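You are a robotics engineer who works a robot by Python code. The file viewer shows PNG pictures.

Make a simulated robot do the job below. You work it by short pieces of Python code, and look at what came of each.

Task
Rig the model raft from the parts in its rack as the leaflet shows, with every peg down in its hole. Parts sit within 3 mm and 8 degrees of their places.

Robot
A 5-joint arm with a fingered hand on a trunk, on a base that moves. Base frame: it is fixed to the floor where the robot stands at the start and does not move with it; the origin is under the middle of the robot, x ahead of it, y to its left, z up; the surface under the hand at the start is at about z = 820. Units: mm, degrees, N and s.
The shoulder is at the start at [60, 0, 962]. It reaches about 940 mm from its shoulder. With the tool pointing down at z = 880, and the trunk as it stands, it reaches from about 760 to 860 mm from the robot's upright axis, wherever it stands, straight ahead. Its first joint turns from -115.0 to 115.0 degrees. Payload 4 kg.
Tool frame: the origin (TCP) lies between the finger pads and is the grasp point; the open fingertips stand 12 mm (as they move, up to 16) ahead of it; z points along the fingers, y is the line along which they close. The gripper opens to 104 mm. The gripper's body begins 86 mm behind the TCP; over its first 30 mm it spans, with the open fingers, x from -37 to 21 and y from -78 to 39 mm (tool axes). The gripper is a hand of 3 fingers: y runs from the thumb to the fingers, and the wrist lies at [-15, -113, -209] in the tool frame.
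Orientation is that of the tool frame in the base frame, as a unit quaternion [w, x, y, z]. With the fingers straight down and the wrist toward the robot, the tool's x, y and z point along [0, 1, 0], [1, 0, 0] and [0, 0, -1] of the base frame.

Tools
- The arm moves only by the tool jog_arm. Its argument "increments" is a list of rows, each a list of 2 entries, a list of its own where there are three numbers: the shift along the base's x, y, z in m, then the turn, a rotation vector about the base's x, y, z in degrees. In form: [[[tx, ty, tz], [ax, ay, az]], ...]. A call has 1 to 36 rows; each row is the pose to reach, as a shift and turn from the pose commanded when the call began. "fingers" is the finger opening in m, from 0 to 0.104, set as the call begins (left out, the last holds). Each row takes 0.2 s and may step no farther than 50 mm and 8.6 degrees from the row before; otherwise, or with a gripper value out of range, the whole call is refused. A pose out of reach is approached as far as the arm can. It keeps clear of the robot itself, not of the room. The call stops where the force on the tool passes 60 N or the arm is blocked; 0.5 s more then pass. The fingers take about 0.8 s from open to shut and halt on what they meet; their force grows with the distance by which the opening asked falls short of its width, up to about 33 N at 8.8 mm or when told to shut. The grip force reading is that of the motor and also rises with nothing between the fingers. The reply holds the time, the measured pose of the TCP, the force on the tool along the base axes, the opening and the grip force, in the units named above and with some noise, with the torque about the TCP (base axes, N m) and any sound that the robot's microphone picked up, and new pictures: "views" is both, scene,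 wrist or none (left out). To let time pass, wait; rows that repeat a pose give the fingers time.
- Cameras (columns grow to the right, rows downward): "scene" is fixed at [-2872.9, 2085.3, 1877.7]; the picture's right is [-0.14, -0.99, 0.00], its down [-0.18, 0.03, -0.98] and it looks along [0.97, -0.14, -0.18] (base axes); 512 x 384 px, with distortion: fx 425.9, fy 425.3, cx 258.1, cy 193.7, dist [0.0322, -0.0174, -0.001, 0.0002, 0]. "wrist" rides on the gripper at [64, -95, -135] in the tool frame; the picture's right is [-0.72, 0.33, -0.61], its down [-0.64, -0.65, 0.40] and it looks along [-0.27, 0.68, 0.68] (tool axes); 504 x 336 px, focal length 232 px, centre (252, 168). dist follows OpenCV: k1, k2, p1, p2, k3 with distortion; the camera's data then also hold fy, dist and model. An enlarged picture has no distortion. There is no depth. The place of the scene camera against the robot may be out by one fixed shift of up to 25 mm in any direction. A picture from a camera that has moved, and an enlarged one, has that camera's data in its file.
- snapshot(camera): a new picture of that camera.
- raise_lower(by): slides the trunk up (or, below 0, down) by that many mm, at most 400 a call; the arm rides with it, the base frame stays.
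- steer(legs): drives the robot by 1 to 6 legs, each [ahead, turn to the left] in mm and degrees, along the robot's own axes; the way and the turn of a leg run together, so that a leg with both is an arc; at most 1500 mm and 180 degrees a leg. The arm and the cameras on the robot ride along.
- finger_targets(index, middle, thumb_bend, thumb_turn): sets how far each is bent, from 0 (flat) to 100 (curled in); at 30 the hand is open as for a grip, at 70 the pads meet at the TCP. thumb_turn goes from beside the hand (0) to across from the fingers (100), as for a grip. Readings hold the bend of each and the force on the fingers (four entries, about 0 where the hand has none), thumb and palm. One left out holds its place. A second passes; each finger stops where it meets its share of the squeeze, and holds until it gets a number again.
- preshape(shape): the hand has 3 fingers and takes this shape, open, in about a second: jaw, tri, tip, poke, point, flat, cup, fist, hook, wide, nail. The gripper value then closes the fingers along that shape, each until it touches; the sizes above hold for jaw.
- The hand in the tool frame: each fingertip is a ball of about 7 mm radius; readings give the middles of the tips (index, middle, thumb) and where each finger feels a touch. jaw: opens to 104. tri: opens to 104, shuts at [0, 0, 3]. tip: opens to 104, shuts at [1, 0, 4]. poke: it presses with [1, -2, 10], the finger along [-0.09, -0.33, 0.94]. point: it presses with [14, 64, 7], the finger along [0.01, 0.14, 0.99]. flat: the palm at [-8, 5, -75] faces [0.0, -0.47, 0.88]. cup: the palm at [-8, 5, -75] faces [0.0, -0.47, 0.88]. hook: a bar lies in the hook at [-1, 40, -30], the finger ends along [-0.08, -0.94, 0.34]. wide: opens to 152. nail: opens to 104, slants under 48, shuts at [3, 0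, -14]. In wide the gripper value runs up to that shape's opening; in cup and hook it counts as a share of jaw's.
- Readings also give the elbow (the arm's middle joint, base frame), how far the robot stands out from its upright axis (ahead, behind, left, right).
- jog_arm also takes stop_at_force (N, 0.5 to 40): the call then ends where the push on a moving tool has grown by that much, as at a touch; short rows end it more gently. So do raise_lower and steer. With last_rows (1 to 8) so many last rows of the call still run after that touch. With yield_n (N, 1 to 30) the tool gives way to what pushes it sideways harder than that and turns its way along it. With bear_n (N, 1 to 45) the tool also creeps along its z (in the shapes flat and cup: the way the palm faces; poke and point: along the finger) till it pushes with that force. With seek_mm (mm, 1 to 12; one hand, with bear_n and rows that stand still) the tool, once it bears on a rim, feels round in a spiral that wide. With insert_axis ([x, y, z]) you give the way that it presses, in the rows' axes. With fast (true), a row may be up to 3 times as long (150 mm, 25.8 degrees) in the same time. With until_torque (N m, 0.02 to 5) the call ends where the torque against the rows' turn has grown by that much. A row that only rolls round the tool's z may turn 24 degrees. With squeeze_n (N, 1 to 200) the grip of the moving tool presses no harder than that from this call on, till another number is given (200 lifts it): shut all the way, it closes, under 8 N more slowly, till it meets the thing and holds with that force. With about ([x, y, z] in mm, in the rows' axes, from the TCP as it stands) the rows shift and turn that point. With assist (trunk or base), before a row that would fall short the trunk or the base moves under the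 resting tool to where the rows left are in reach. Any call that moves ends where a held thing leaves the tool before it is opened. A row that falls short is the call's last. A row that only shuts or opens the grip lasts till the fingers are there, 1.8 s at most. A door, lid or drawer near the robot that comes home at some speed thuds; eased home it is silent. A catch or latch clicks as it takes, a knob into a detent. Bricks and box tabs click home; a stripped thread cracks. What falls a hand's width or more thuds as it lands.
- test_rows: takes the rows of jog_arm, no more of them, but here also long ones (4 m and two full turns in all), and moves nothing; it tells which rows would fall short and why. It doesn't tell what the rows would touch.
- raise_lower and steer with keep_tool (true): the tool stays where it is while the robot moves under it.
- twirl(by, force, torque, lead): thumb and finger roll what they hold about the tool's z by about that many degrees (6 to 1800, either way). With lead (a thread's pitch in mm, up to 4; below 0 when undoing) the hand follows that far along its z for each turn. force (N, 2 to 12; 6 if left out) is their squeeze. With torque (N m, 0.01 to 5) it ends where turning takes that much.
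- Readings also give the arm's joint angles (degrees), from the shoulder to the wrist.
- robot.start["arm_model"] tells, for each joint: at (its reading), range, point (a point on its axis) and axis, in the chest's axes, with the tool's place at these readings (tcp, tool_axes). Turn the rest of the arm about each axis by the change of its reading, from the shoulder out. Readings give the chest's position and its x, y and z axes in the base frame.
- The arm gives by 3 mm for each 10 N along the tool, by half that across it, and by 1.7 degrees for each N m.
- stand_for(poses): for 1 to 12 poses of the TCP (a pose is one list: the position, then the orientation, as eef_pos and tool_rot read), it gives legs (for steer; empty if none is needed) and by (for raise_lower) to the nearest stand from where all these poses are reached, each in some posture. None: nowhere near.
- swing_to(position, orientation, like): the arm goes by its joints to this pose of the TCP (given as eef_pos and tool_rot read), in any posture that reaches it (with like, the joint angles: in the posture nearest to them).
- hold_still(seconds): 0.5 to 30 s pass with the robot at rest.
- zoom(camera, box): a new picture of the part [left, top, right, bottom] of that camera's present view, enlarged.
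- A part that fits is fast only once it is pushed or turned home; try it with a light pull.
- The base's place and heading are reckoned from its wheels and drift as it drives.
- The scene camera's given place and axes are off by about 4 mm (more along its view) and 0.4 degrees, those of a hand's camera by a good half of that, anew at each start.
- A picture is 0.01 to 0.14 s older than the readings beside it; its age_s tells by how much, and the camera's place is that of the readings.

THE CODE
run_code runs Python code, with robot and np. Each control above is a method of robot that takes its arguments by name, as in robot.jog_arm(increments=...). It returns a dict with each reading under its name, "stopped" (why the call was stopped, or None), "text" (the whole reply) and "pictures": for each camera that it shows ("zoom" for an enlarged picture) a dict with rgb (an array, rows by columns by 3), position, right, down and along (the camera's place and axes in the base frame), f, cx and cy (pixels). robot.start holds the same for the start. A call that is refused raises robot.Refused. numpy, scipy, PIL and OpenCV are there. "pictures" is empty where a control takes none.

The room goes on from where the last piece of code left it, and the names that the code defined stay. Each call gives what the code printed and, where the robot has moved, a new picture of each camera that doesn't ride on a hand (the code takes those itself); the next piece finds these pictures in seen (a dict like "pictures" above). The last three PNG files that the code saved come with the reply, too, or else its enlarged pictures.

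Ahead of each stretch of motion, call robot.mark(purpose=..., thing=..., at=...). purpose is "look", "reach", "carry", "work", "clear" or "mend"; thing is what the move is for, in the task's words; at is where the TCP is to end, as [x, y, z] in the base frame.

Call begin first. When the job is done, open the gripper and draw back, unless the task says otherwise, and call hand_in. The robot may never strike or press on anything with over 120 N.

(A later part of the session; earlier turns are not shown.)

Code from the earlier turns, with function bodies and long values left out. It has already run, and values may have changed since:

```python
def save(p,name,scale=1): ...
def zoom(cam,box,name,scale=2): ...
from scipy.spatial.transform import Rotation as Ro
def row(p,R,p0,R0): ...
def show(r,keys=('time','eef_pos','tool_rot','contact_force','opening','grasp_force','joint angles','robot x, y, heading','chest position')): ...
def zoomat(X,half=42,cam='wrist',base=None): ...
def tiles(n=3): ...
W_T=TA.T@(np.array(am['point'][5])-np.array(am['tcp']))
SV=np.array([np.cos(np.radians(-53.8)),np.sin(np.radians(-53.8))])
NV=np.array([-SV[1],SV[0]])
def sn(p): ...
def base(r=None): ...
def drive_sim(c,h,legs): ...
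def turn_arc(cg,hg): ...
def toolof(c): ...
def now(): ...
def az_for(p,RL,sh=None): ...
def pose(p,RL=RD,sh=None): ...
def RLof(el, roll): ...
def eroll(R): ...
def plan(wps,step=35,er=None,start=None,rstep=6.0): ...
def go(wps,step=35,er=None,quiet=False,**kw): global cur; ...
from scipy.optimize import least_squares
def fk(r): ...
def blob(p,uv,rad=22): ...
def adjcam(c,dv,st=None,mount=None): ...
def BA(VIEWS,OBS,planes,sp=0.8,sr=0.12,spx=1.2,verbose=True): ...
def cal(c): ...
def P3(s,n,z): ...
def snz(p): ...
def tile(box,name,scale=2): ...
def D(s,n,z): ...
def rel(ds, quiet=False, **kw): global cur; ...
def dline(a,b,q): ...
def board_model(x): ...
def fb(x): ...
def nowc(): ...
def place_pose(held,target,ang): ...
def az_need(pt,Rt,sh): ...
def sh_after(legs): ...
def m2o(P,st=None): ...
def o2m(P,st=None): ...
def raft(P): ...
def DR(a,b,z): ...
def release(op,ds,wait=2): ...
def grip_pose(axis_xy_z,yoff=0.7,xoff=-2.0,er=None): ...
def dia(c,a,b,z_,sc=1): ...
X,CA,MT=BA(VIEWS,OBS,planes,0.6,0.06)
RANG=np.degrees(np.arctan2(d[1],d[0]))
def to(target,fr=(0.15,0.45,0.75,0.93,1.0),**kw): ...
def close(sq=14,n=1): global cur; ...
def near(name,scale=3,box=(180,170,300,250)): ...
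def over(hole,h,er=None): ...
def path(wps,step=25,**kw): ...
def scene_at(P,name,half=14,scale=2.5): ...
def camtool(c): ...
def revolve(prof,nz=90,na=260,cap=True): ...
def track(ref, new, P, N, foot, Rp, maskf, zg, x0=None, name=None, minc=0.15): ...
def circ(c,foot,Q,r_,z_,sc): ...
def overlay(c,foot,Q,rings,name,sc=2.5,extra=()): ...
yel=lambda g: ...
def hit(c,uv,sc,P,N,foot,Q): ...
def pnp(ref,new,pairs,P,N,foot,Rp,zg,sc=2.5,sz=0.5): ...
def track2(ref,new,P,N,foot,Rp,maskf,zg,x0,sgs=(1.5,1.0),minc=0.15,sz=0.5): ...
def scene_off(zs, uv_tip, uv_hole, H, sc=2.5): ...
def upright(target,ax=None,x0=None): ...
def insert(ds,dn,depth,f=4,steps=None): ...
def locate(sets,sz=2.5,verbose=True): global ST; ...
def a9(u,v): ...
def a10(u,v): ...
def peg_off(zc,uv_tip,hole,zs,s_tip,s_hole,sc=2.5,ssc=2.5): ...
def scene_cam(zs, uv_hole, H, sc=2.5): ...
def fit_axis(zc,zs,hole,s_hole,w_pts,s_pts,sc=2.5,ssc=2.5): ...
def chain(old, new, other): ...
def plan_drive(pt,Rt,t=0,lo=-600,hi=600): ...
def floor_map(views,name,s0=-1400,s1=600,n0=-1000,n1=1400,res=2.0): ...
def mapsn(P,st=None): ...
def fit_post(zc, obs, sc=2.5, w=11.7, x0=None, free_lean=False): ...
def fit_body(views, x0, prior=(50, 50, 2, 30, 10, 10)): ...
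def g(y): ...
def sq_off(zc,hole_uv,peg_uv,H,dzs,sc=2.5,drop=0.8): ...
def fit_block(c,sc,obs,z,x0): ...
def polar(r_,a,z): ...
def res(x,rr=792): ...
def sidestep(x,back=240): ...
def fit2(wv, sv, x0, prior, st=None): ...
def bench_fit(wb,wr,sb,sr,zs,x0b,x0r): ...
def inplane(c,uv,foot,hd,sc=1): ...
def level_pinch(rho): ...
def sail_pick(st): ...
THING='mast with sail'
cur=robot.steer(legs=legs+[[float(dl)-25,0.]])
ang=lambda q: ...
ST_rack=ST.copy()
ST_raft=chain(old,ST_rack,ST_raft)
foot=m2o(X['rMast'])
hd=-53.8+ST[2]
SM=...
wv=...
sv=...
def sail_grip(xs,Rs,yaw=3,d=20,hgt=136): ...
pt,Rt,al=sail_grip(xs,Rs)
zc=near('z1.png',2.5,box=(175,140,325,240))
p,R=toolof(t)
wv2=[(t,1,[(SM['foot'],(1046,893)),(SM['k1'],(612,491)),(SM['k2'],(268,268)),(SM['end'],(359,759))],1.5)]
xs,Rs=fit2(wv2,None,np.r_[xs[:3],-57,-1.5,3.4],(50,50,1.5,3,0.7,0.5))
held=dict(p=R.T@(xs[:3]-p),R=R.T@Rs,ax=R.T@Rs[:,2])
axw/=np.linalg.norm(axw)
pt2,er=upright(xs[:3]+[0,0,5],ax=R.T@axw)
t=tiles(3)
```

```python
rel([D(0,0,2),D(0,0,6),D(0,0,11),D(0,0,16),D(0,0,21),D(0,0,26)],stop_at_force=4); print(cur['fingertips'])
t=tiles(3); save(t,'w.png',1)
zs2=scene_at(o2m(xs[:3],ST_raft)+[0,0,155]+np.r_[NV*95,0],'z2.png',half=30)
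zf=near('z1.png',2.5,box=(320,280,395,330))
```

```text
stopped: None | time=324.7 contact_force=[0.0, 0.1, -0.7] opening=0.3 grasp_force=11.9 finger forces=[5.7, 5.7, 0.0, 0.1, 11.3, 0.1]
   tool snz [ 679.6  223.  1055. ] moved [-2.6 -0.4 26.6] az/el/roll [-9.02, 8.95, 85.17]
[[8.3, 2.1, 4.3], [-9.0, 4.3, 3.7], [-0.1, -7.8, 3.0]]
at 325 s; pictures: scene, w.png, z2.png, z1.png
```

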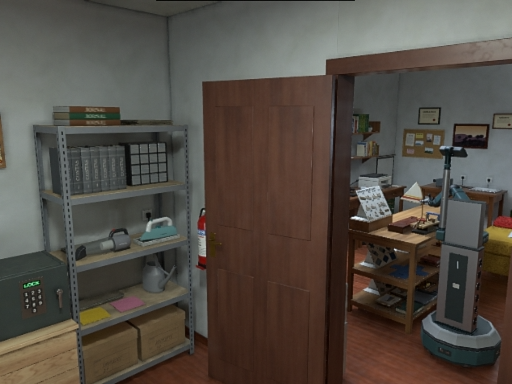

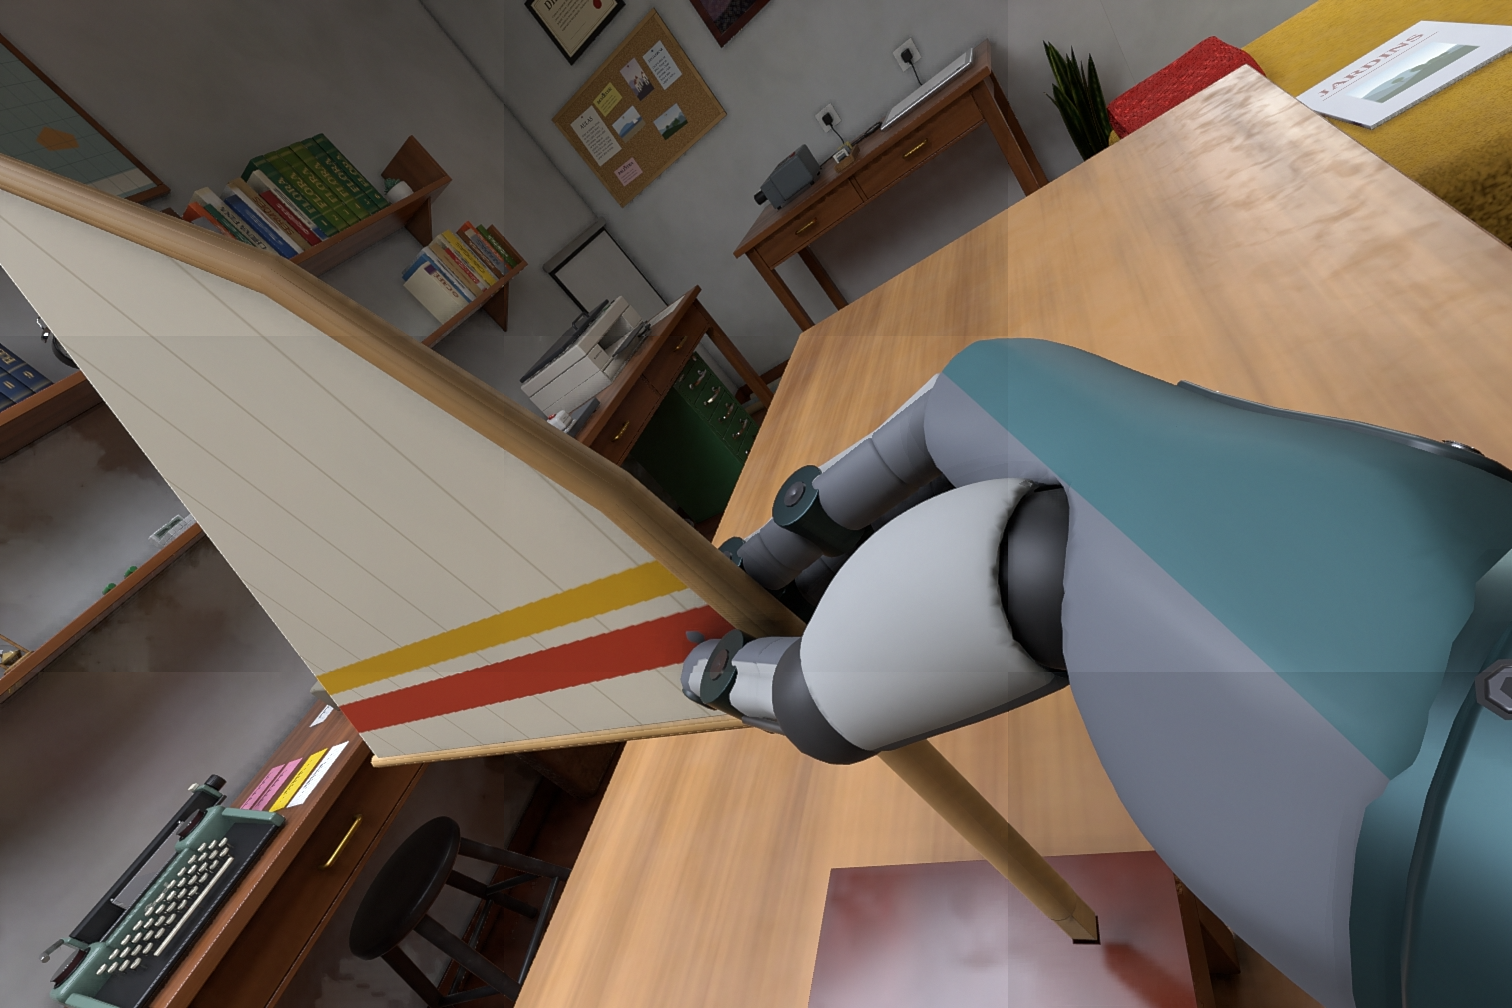

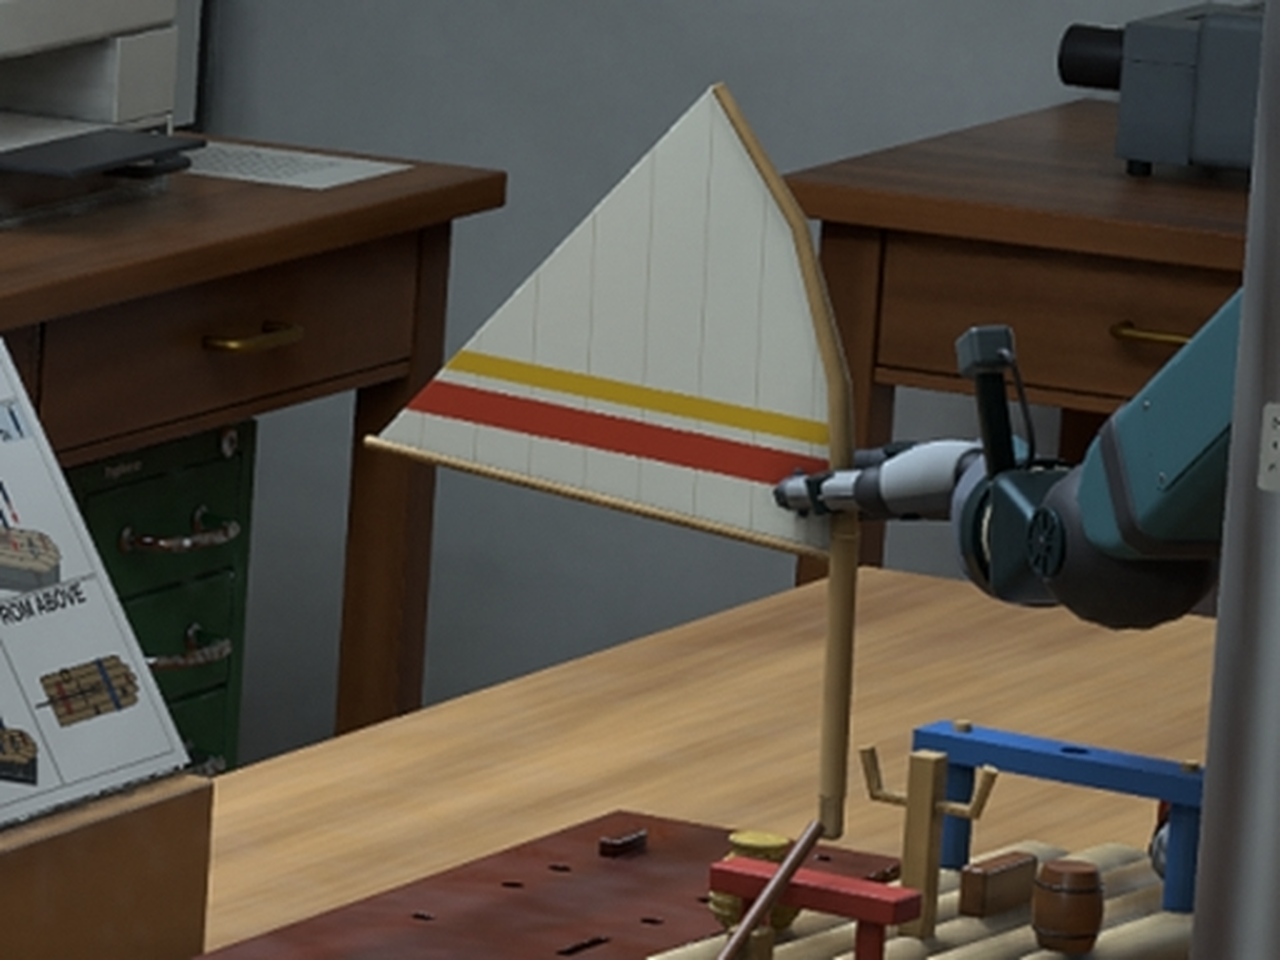

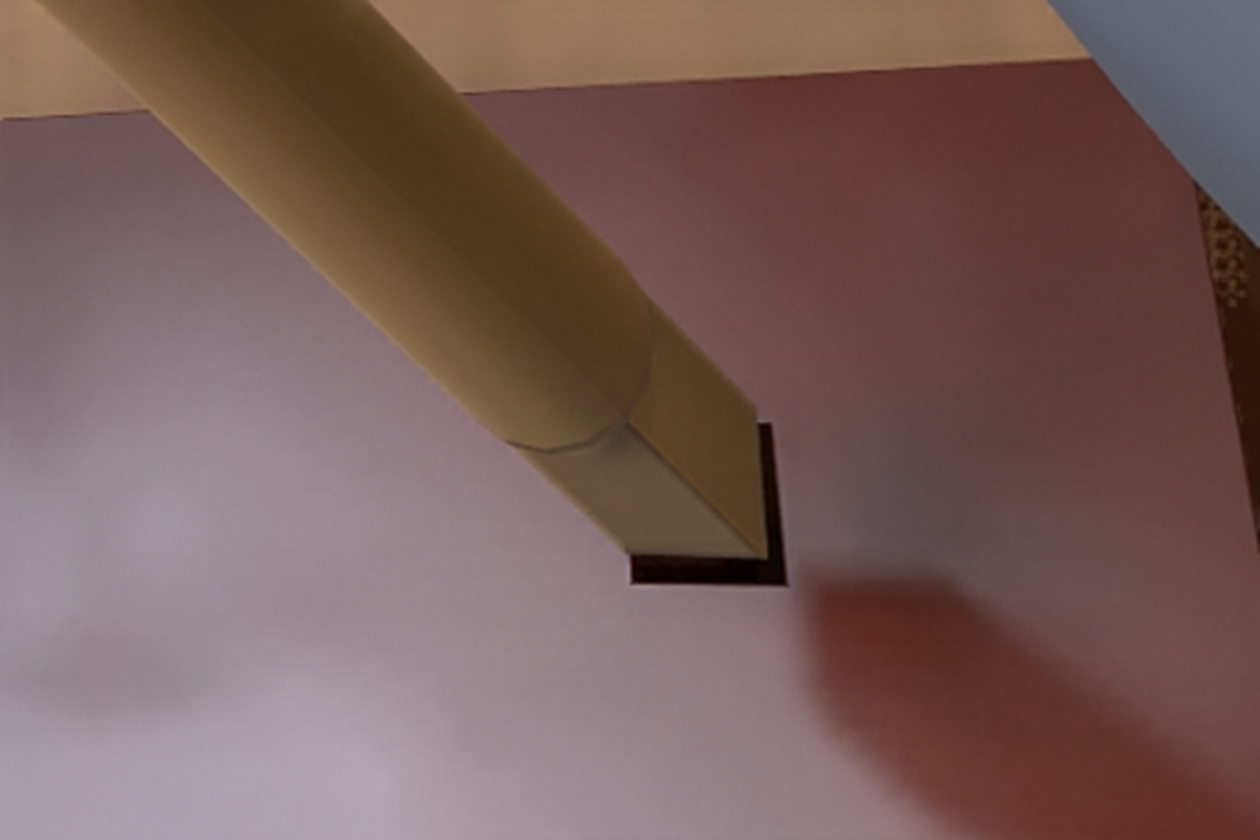

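```python
import inspect
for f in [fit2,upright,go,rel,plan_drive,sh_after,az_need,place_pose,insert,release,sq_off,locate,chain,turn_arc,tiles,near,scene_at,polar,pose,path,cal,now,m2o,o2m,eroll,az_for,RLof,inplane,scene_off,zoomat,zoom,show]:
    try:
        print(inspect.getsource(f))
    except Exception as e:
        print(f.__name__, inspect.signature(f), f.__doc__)
print(SM); print(held)
print(cur['text'])
```

```text
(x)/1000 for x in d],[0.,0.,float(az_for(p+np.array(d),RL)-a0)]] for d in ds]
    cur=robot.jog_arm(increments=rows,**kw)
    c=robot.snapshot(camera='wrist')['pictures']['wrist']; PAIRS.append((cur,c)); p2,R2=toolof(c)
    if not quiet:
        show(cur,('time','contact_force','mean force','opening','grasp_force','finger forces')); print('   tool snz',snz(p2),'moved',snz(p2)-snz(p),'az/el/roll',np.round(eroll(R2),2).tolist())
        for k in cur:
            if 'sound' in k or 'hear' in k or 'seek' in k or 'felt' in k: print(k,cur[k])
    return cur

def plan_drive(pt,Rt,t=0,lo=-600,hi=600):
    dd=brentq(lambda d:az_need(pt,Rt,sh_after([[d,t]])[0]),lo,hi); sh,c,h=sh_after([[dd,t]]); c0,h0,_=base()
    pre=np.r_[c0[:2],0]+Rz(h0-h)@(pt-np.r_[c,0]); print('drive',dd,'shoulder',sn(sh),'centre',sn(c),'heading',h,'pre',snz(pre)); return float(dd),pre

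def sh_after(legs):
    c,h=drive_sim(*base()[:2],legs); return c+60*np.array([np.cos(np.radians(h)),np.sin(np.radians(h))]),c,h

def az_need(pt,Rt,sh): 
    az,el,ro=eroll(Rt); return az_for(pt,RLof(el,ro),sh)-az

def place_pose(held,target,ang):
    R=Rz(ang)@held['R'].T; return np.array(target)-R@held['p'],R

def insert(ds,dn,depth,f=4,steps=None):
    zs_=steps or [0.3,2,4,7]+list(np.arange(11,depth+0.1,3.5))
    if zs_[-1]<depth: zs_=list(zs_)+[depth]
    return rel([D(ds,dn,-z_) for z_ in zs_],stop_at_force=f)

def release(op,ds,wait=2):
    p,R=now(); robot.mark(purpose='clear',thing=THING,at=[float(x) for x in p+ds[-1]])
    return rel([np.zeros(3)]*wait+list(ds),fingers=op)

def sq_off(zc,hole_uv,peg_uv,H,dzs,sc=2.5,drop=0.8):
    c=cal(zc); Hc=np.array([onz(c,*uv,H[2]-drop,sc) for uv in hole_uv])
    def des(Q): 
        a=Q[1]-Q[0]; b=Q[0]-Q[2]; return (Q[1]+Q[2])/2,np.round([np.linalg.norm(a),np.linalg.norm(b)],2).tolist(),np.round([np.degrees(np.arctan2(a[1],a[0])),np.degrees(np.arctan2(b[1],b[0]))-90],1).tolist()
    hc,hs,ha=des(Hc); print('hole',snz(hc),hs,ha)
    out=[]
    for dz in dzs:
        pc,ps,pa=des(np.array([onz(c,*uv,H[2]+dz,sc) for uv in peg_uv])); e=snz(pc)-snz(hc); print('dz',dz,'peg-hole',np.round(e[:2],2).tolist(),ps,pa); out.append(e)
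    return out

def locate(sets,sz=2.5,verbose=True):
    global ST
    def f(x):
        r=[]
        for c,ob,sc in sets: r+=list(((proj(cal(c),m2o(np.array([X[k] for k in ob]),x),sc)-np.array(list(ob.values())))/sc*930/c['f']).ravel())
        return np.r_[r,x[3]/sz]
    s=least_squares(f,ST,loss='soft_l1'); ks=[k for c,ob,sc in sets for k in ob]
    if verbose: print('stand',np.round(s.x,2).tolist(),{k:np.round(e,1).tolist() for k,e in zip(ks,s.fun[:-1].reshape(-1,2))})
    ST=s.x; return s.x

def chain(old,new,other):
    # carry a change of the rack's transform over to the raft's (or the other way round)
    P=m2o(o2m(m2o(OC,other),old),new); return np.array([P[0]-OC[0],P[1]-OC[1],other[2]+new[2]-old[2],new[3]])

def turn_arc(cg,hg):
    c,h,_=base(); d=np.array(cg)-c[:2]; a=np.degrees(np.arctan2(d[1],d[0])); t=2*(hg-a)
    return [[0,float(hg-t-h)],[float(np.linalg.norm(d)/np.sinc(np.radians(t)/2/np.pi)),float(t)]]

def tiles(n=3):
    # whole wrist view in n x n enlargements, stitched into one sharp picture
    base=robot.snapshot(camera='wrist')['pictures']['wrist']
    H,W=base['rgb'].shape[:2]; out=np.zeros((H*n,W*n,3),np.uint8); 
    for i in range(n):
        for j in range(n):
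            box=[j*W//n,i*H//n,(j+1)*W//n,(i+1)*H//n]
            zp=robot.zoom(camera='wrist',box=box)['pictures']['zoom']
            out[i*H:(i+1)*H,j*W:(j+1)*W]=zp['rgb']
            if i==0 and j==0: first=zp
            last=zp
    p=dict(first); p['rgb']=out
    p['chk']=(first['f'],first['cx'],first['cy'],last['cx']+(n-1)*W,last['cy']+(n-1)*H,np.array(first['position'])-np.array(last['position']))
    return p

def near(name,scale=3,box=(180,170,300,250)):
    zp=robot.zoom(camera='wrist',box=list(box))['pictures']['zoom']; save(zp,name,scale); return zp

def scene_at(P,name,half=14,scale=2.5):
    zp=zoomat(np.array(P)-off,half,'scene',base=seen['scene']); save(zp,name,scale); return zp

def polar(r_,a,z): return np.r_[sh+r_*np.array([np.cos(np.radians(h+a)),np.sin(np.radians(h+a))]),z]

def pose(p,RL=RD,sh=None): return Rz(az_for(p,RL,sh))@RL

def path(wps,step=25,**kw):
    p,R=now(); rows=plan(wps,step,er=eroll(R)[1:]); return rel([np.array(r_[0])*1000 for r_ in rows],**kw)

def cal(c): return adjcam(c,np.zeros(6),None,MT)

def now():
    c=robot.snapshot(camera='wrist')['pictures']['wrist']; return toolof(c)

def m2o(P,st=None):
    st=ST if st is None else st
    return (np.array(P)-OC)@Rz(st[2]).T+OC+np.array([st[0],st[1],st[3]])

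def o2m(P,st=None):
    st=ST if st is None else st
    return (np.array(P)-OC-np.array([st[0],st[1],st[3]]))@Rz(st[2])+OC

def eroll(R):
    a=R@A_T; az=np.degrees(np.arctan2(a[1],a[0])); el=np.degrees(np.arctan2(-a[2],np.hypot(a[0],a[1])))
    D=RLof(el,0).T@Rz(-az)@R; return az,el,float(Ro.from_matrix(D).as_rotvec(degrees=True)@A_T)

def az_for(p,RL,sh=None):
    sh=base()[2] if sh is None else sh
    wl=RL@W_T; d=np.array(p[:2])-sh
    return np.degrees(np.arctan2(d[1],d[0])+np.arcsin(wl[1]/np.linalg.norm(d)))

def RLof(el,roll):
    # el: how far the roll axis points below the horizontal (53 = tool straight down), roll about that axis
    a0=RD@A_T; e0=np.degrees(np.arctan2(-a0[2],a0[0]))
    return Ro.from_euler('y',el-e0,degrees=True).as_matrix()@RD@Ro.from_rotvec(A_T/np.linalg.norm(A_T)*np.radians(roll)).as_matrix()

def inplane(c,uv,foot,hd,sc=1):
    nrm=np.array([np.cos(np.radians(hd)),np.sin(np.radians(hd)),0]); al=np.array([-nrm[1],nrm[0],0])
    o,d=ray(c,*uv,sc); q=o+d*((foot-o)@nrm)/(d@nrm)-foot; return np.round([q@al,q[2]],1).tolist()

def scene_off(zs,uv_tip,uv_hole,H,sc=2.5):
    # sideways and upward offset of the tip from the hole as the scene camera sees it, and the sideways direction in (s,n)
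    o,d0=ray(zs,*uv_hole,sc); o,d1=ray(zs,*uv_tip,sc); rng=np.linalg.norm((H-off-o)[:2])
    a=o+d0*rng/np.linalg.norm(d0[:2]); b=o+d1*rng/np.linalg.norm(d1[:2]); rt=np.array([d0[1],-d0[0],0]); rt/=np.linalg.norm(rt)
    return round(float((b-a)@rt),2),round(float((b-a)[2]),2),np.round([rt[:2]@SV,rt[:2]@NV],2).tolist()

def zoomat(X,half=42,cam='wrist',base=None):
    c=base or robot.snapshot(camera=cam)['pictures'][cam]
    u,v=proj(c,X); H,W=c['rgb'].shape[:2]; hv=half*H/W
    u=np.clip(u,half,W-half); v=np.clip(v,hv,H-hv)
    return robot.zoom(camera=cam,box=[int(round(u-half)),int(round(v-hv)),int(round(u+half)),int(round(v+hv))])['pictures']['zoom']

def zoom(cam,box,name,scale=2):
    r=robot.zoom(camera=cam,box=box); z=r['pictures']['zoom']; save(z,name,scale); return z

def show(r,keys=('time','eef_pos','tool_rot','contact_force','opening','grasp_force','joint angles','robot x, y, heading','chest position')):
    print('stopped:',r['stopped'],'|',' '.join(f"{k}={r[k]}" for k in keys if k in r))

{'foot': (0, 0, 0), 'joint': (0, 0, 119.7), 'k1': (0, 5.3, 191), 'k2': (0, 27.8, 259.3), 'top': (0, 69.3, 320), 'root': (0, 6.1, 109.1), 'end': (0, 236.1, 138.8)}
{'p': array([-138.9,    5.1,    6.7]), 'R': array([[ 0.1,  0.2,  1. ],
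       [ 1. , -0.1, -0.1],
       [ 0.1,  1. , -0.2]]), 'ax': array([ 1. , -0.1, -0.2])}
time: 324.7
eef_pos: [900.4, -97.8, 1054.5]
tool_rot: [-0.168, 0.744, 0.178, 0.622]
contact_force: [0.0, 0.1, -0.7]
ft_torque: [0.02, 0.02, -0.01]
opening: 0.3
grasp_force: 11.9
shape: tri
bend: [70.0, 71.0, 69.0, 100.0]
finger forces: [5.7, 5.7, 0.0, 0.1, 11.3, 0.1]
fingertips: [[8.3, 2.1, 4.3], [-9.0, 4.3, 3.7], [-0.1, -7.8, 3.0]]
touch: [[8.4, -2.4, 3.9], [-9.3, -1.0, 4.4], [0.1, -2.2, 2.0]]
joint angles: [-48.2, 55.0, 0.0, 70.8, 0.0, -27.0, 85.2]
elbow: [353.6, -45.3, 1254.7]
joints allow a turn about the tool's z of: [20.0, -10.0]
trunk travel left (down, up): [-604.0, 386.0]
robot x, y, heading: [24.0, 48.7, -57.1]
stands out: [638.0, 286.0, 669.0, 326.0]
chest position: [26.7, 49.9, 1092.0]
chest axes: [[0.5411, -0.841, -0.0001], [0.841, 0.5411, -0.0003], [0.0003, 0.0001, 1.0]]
at 325 s; pictures: none, as the robot has not moved
```

```python
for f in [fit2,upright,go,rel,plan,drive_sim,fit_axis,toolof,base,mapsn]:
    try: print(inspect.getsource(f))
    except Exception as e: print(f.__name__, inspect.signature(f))
t=tiles(3); save(t,'t',1)
zs2=robot.zoom(camera='scene',box=[320,120,440,210])['pictures']['zoom']
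p,R=now(); print(snz(p),eroll(R))
```

```text
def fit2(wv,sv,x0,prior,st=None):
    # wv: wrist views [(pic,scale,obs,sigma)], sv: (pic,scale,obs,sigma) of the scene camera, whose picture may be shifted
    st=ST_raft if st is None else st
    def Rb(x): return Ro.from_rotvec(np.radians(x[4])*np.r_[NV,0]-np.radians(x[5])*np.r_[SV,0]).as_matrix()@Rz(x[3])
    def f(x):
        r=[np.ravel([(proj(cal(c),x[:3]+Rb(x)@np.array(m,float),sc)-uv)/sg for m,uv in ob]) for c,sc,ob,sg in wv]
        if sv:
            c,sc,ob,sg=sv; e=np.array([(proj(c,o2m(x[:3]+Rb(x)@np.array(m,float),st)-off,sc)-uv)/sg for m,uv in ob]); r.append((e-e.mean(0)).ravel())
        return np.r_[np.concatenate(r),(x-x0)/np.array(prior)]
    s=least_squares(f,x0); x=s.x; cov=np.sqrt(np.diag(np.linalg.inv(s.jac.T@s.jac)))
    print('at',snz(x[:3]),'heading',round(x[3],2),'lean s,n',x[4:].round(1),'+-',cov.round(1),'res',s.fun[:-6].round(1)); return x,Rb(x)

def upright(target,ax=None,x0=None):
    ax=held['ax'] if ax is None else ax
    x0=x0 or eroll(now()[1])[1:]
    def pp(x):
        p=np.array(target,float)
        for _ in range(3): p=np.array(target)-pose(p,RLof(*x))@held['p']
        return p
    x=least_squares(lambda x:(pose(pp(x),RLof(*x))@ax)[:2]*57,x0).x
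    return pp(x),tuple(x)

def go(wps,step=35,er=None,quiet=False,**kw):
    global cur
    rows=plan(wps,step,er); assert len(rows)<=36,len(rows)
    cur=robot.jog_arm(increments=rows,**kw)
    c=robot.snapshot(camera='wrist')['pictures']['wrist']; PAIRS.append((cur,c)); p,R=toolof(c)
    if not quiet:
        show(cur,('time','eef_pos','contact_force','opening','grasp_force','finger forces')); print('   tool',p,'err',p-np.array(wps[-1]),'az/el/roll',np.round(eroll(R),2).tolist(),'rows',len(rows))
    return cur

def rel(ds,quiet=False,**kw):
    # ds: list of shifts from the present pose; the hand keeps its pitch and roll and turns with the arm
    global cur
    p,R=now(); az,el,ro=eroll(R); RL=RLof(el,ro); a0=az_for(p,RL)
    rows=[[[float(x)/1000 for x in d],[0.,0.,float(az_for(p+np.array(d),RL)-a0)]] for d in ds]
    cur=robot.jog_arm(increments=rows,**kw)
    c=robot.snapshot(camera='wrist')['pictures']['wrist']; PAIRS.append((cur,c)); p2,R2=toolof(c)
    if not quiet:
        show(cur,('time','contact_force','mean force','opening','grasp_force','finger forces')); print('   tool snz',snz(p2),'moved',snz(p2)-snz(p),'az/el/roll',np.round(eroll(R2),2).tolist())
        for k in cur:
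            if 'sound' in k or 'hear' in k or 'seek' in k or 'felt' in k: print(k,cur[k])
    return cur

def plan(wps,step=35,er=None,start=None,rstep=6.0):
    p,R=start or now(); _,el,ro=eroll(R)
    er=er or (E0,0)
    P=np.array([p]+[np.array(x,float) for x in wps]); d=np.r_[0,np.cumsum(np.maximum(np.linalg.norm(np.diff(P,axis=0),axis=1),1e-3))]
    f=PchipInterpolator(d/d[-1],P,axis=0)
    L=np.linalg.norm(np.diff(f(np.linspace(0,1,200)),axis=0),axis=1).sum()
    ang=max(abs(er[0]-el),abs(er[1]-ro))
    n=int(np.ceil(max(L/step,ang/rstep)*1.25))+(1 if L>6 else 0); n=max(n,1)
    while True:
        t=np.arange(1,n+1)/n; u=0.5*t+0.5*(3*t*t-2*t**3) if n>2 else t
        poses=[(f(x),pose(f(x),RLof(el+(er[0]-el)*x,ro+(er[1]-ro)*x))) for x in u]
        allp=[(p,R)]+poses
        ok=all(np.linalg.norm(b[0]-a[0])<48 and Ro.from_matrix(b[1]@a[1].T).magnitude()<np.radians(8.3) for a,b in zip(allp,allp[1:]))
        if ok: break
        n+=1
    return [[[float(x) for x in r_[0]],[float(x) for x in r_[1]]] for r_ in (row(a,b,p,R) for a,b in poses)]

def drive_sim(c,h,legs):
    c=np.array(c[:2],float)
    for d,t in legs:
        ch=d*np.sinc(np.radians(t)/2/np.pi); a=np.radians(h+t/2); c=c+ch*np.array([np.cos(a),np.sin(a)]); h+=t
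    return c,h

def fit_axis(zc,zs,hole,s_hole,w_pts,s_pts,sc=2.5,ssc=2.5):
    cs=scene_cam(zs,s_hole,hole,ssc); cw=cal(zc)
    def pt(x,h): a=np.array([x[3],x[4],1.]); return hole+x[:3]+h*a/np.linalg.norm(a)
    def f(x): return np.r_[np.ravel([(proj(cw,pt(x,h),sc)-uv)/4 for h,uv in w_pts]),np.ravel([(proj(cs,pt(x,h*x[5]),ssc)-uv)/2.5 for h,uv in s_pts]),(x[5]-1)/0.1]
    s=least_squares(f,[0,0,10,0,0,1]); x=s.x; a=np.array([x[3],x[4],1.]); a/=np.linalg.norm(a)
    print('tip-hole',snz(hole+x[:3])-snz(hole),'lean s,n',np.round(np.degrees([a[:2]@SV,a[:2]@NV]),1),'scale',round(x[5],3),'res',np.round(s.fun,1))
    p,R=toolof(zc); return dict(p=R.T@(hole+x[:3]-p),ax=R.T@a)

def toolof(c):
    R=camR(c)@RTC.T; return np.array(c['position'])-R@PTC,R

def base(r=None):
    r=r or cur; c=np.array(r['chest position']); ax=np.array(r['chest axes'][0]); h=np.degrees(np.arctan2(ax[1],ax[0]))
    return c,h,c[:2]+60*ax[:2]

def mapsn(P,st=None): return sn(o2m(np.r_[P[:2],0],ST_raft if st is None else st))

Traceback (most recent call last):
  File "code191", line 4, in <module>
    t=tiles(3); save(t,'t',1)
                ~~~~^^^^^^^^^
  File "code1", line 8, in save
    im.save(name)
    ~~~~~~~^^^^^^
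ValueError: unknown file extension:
at 325 s; pictures: 1401_zoom.png, 1402_zoom.png, 1403_zoom.png
```

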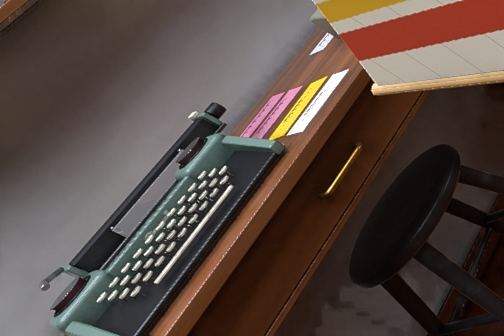

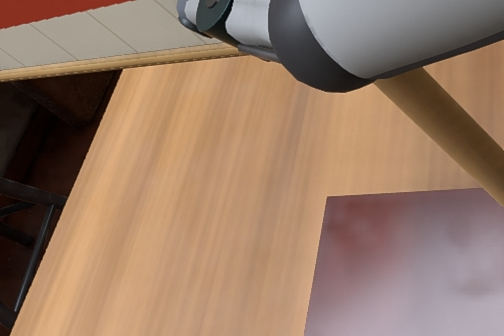

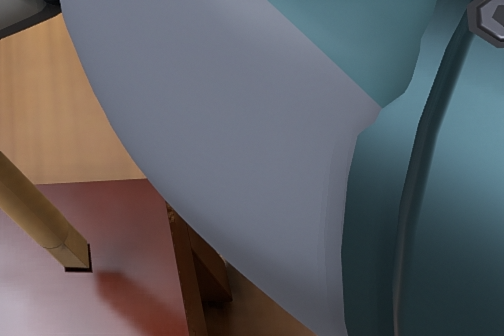

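```python
save(t,'t.png',1)
p,R=now(); print(snz(p),eroll(R))
zs3=scene_at(o2m(p+np.array([0,0,0]),ST_raft),'zs3.png',half=40,scale=2.5)
print(zs3['f'],zs2['f'])
```

```text
[ 679.6  223.  1055. ] (np.float64(-9.020560512093441), np.float64(8.954526119648992), 85.16967333330639)
2732.3 3638.2
at 325 s; pictures: t.png, zs3.png
```

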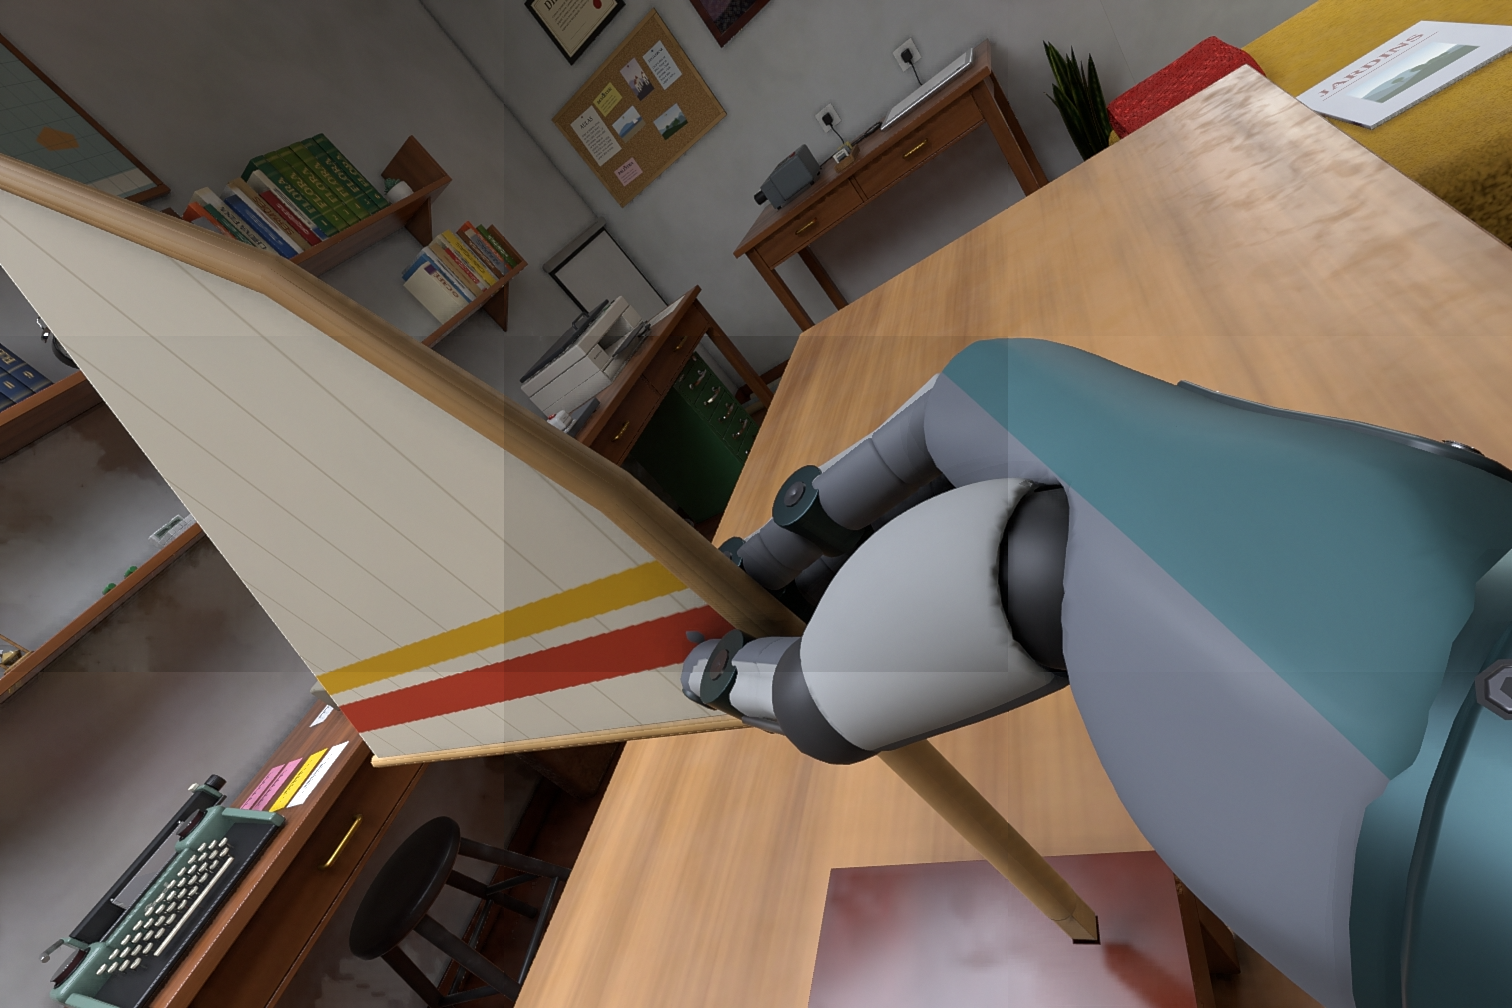

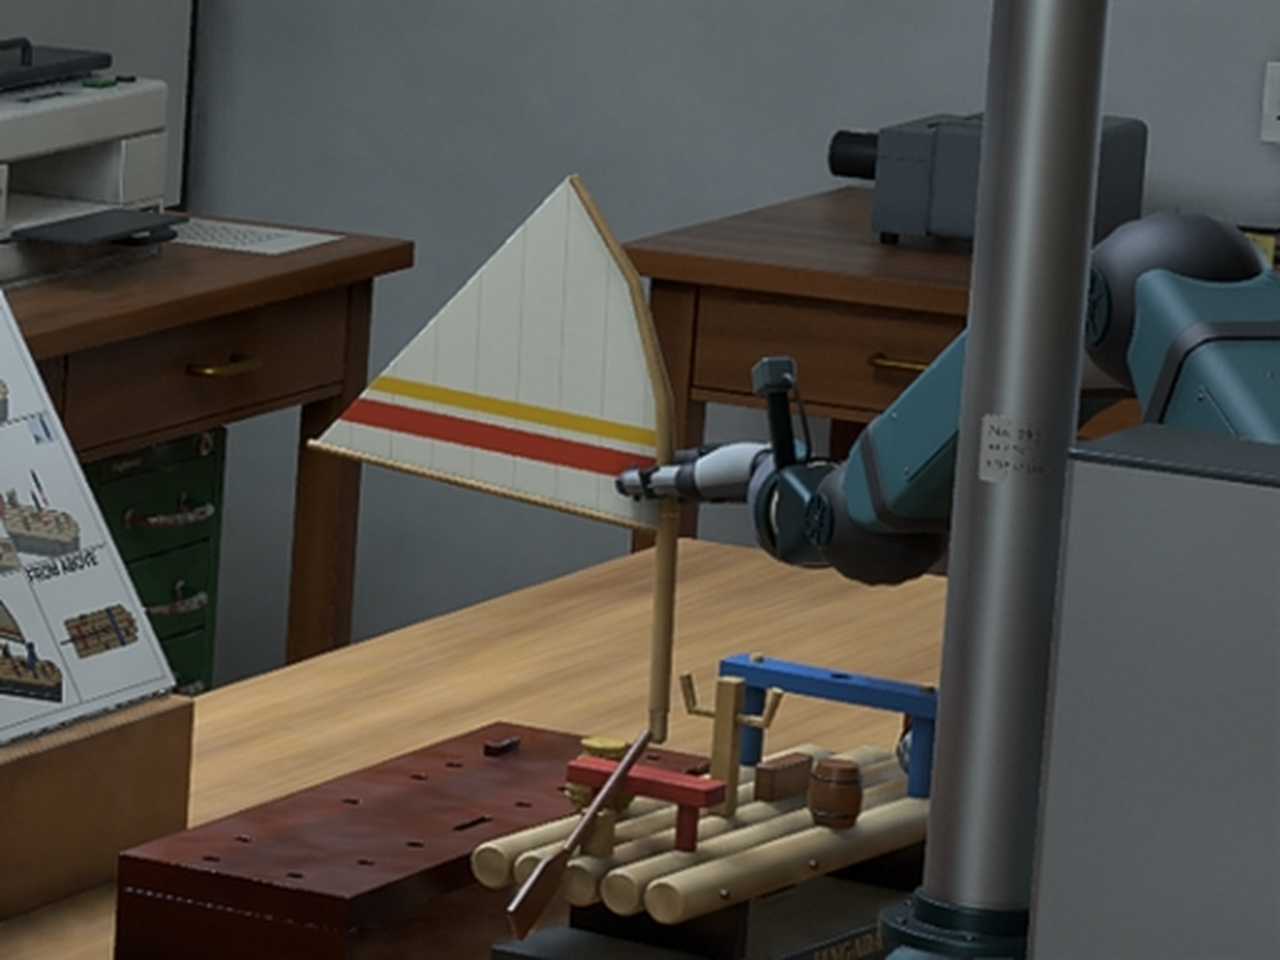

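```python
zr=scene_at(X['rMast']+np.r_[-100*SV+20*NV,0],'zr.png',half=18,scale=2.5)
zf2=robot.zoom(camera='wrist',box=[320,280,395,330])['pictures']['zoom']; save(zf2,'zf2.png',2.5)
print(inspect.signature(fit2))
```

```text
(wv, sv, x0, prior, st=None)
at 325 s; pictures: zr.png, zf2.png
```

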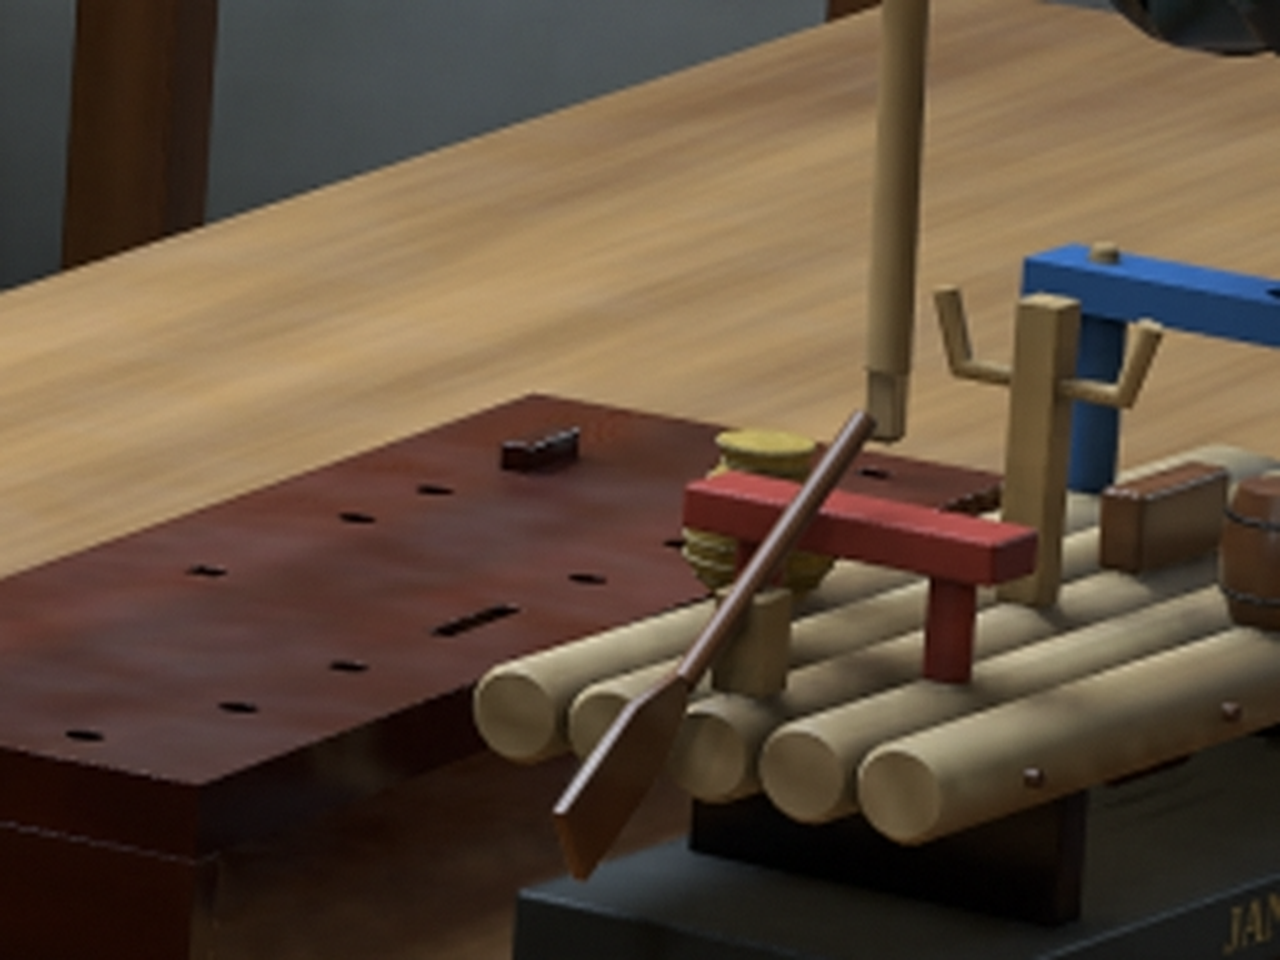

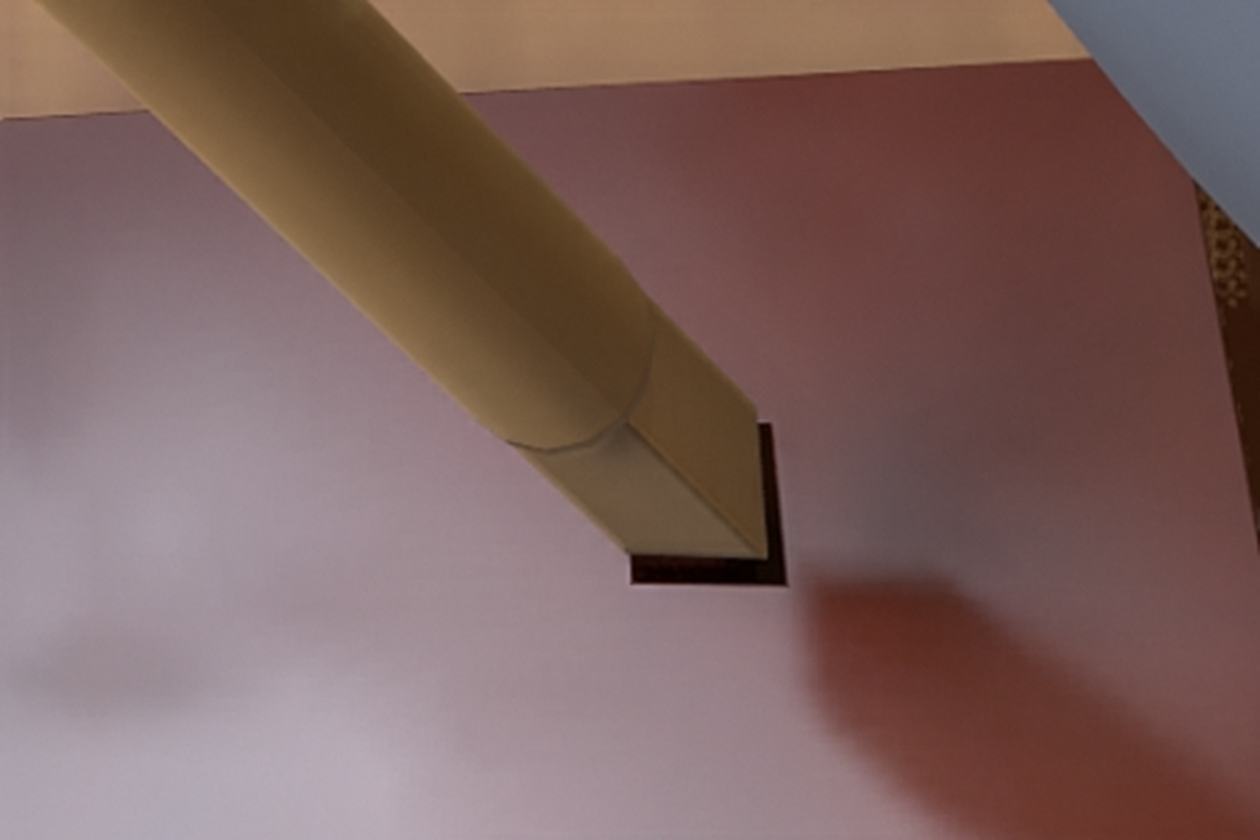

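```python
p,R=now()
x0=np.r_[p+R@held['p'],-58,0,0]
wv=[(t,1,[(SM['k1'],(614,493)),(SM['k2'],(277,274)),(SM['end'],(374,762))],4),
    (zf2,2.5,[((-4,-4,-19.5),(767,559)),((-4,4,-19.5),(625,551)),((4,-4,-19.5),(757,408)),((-4,-4,0),(626,421))],3)]
sv=(zs3,2.5,[(SM['top'],(574,177)),(SM['k2'],(636,283)),(SM['k1'],(663,400)),(SM['foot'],(659,711)),((0,0,-19.5),(658,741)),(SM['end'],(309,443))],2.5)
x,Rb=fit2(wv,sv,x0,[3,3,3,5,5,5])
print('prior at',snz(x0[:3]))
held=dict(p=R.T@(x[:3]-p),R=R.T@Rb,ax=R.T@Rb[:,2]); print(held)
print('rack hole',snz(m2o(X['rMast'],ST_rack)))
```

```text
at [677.4 203.5 915.6] heading -58.71 lean s,n [-1.3  0.7] +- [0.3 0.1 0.5 0.3 0.2 0.2] res [ 0.2 -0.2 -0.4  2.1 -1.8 -1.4  1.1  0.7  0.9  1.5  0.6  0.1 -2.3 -2.5  0.3  1.  -0.4  1.2  0.9  0.6 -0.5 -0.2 -0.7  0.3  0.4 -2.9]
prior at [678.5 205.4 916.9]
{'p': array([-140.6,    4.2,    5. ]), 'R': array([[ 0.1,  0.2,  1. ],
       [ 1. , -0.1, -0.1],
       [ 0. ,  1. , -0.2]]), 'ax': array([ 1. , -0.1, -0.2])}
rack hole [683.2 205.8 888.2]
at 325 s; pictures: none, as the robot has not moved
```

```python
ST=ST_raft.copy()
ang=RANG+ST_raft[2]+90
tgt=m2o(X['hMast'],ST_raft)
pt,Rt=place_pose(held,tgt,ang); print('TCP seated',snz(o2m(pt)),eroll(Rt))
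az,el,ro=eroll(Rt); RL=RLof(el,ro); wl=Rt@W_T
c0,h0,sh0=base(); print('base',sn(o2m(c0)),h0,'sh',sn(o2m(np.r_[sh0,0])))
u=np.array([np.cos(np.radians(az)),np.sin(np.radians(az))]); W=(pt+wl)[:2]
for rw in (480,520,560,600):
    shg=W-rw*u; print(rw,'shoulder',sn(o2m(np.r_[shg,0])),'TCP radius',np.linalg.norm(pt[:2]-shg),az_need(pt,Rt,shg))
print([ (j['at'],j['range']) for j in robot.start['arm_model']['joints']] if 'joints' in robot.start['arm_model'] else robot.start['arm_model'])
p,R=now(); print('radius now',np.linalg.norm(p[:2]-sh0))
sh,h=sh0,h0
a_now=np.degrees(np.arctan2(*(p[:2]-sh0)[::-1]))-h0; print(a_now)
for r_ in (720,760,800):
  for z_ in (1045,1180):
    q=polar(r_,a_now,z_); rr=row(q,pose(q,RL),p,R)
    print(r_,z_,robot.test_rows(increments=[[list(map(float,rr[0])),list(map(float,rr[1]))]])['text'][:150])
```

```text
TCP seated [ 559.9  117.  1049.5] (np.float64(79.37194455601923), np.float64(9.404693324335623), 86.58775049798581)
base [  53.7 -376.1] -57.242742054377736 sh [ 113.7 -376.2]
480 shoulder [1102.5 -349. ] TCP radius 715.218953540959 -0.0004991611428124543
520 shoulder [1131.5 -376.6] TCP radius 755.1707376440014 -0.0004726912700618868
560 shoulder [1160.5 -404.1] TCP radius 795.1273699749906 -0.00044888735219217324
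600 shoulder [1189.4 -431.7] TCP radius 835.088154611779 -0.0004273659402258545
{'at': [-34.66, 28.93, 0.0, 38.42, 0.0, 75.65, 0.23], 'range': [[-112.0, 112.0], [-18.0, 155.0], [0.0, 0.0], [2.0, 147.0], [0.0, 0.0], [-115.0, 115.0], [-172.0, 172.0]], 'point': [[60.0, -0.1, -99.9], [60.0, -0.2, 0.1], [100.5, 27.8, 89.2], [221.9, 111.7, 279.0], [296.2, 163.1, 357.2], [479.3, 289.6, 450.1], [513.9, 313.6, 394.2]], 'axis': [[0.0, 0.0002, -1.0], [-0.5686, 0.8226, 0.0001], [0.0, 0.0, 0.0], [-0.5686, 0.8226, 0.0001], [0.0, 0.0, 0.0], [-0.5686, 0.8226, 0.0001], [0.4951, 0.3424, -0.7986]], 'slides': [False, False, False, False, False, False, False], 'tcp': [564.0, 366.8, 241.0], 'tool_axes': [[-0.566, 0.8244, 0.0025], [0.8244, 0.566, 0.0001], [-0.0013, 0.0022, -1.0]]}
radius now 842.9489403822924
50.55525354255748
720 1045 every row is in reach
fingertips at the last pose, as now bent (base frame): [[783.0, -84.0, 1051.0], [780.0, -85.0, 1034.0], [776.0, -75.0, 1044.0]]
720 1180 every row is in reach
fingertips at the last pose, as now bent (base frame): [[783.0, -84.0, 1186.0], [780.0, -85.0, 1169.0], [776.0, -75.0, 1179.0]]
760 1045 every row is in reach
fingertips at the last pose, as now bent (base frame): [[822.0, -88.0, 1051.0], [820.0, -90.0, 1034.0], [815.0, -79.0, 1044.0]]
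760 1180 every row is in reach
fingertips at the last pose, as now bent (base frame): [[822.0, -88.0, 1186.0], [820.0, -90.0, 1169.0], [815.0, -79.0, 1179.0]]
800 1045 every row is in reach
fingertips at the last pose, as now bent (base frame): [[862.0, -93.0, 1051.0], [860.0, -94.0, 1034.0], [855.0, -84.0, 1044.0]]
800 1180 every row is in reach
fingertips at the last pose, as now bent (base frame): [[862.0, -93.0, 1186.0], [860.0, -94.0, 1169.0], [855.0, -84.0, 1179.0]]
at 325 s; pictures: scene
```

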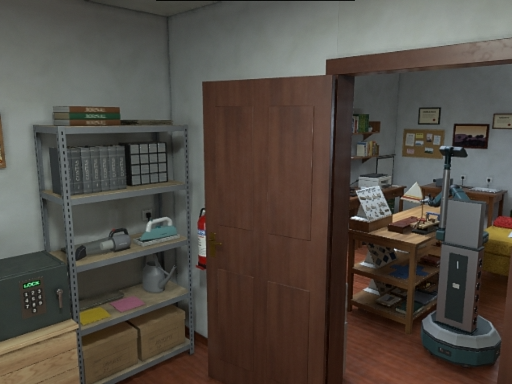

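```python
RLs=RLof(el,ro); ER=(el,ro)
hover=pt+np.array([0,0,81+12.])
robot.mark(purpose='carry',thing='mast with sail',at=[float(v) for v in pt])
p,R=now()
q=polar(800,a_now,1165)
go([p+np.array([0,0,40]),q],step=30,er=ER)
# drive plan
shg=W-520*u; hg=az-88.0; cg=shg-60*np.array([np.cos(np.radians(hg)),np.sin(np.radians(hg))])
c0,h0,sh0=base()
def ff(v):
    c,hh=drive_sim(c0,h0,[[v[0],v[1]],[300,hg-h0-v[1]]]); return c-cg
v=least_squares(ff,[800,-10]).x; legs=[[float(v[0]),float(v[1])],[300.,float(hg-h0-v[1])]]; print(legs)
for fr in np.linspace(0,2,9):
    l=[[legs[0][0]*min(fr,1),legs[0][1]*min(fr,1)]]+([[legs[1][0]*(fr-1),legs[1][1]*(fr-1)]] if fr>1 else [])
    c,hh=drive_sim(c0,h0,l); print(mapsn(c),round(hh-h0,1))
t=tiles(3); save(t,'t.png',1)
```

```text
stopped: None | time=327.2 eef_pos=[857.2, -90.9, 1164.3] contact_force=[-0.3, -0.2, -0.6] opening=0.3 grasp_force=12.3 finger forces=[5.7, 5.6, 0.0, 0.0, 11.3, 0.1]
   tool [ 855.7  -94.9 1163.6] err [ 2.  -1.2 -1.4] az/el/roll [-9.18, 9.04, 86.66] rows 7
[[777.0111244082761, -17.569240946799063], [300.0, 66.18392755719603]]
[  53.6 -376.1] 0.0
[ 247.7 -384.1] -4.4
[ 440.5 -407. ] -8.8
[ 631.1 -444.5] -13.2
[ 818.2 -496.6] -17.6
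[ 891.9 -508.9] -1.0
[ 966.1 -499.7] 15.5
[1034.6 -469.7] 32.1
[1091.7 -421.5] 48.6
at 327 s; pictures: scene, t.png
```

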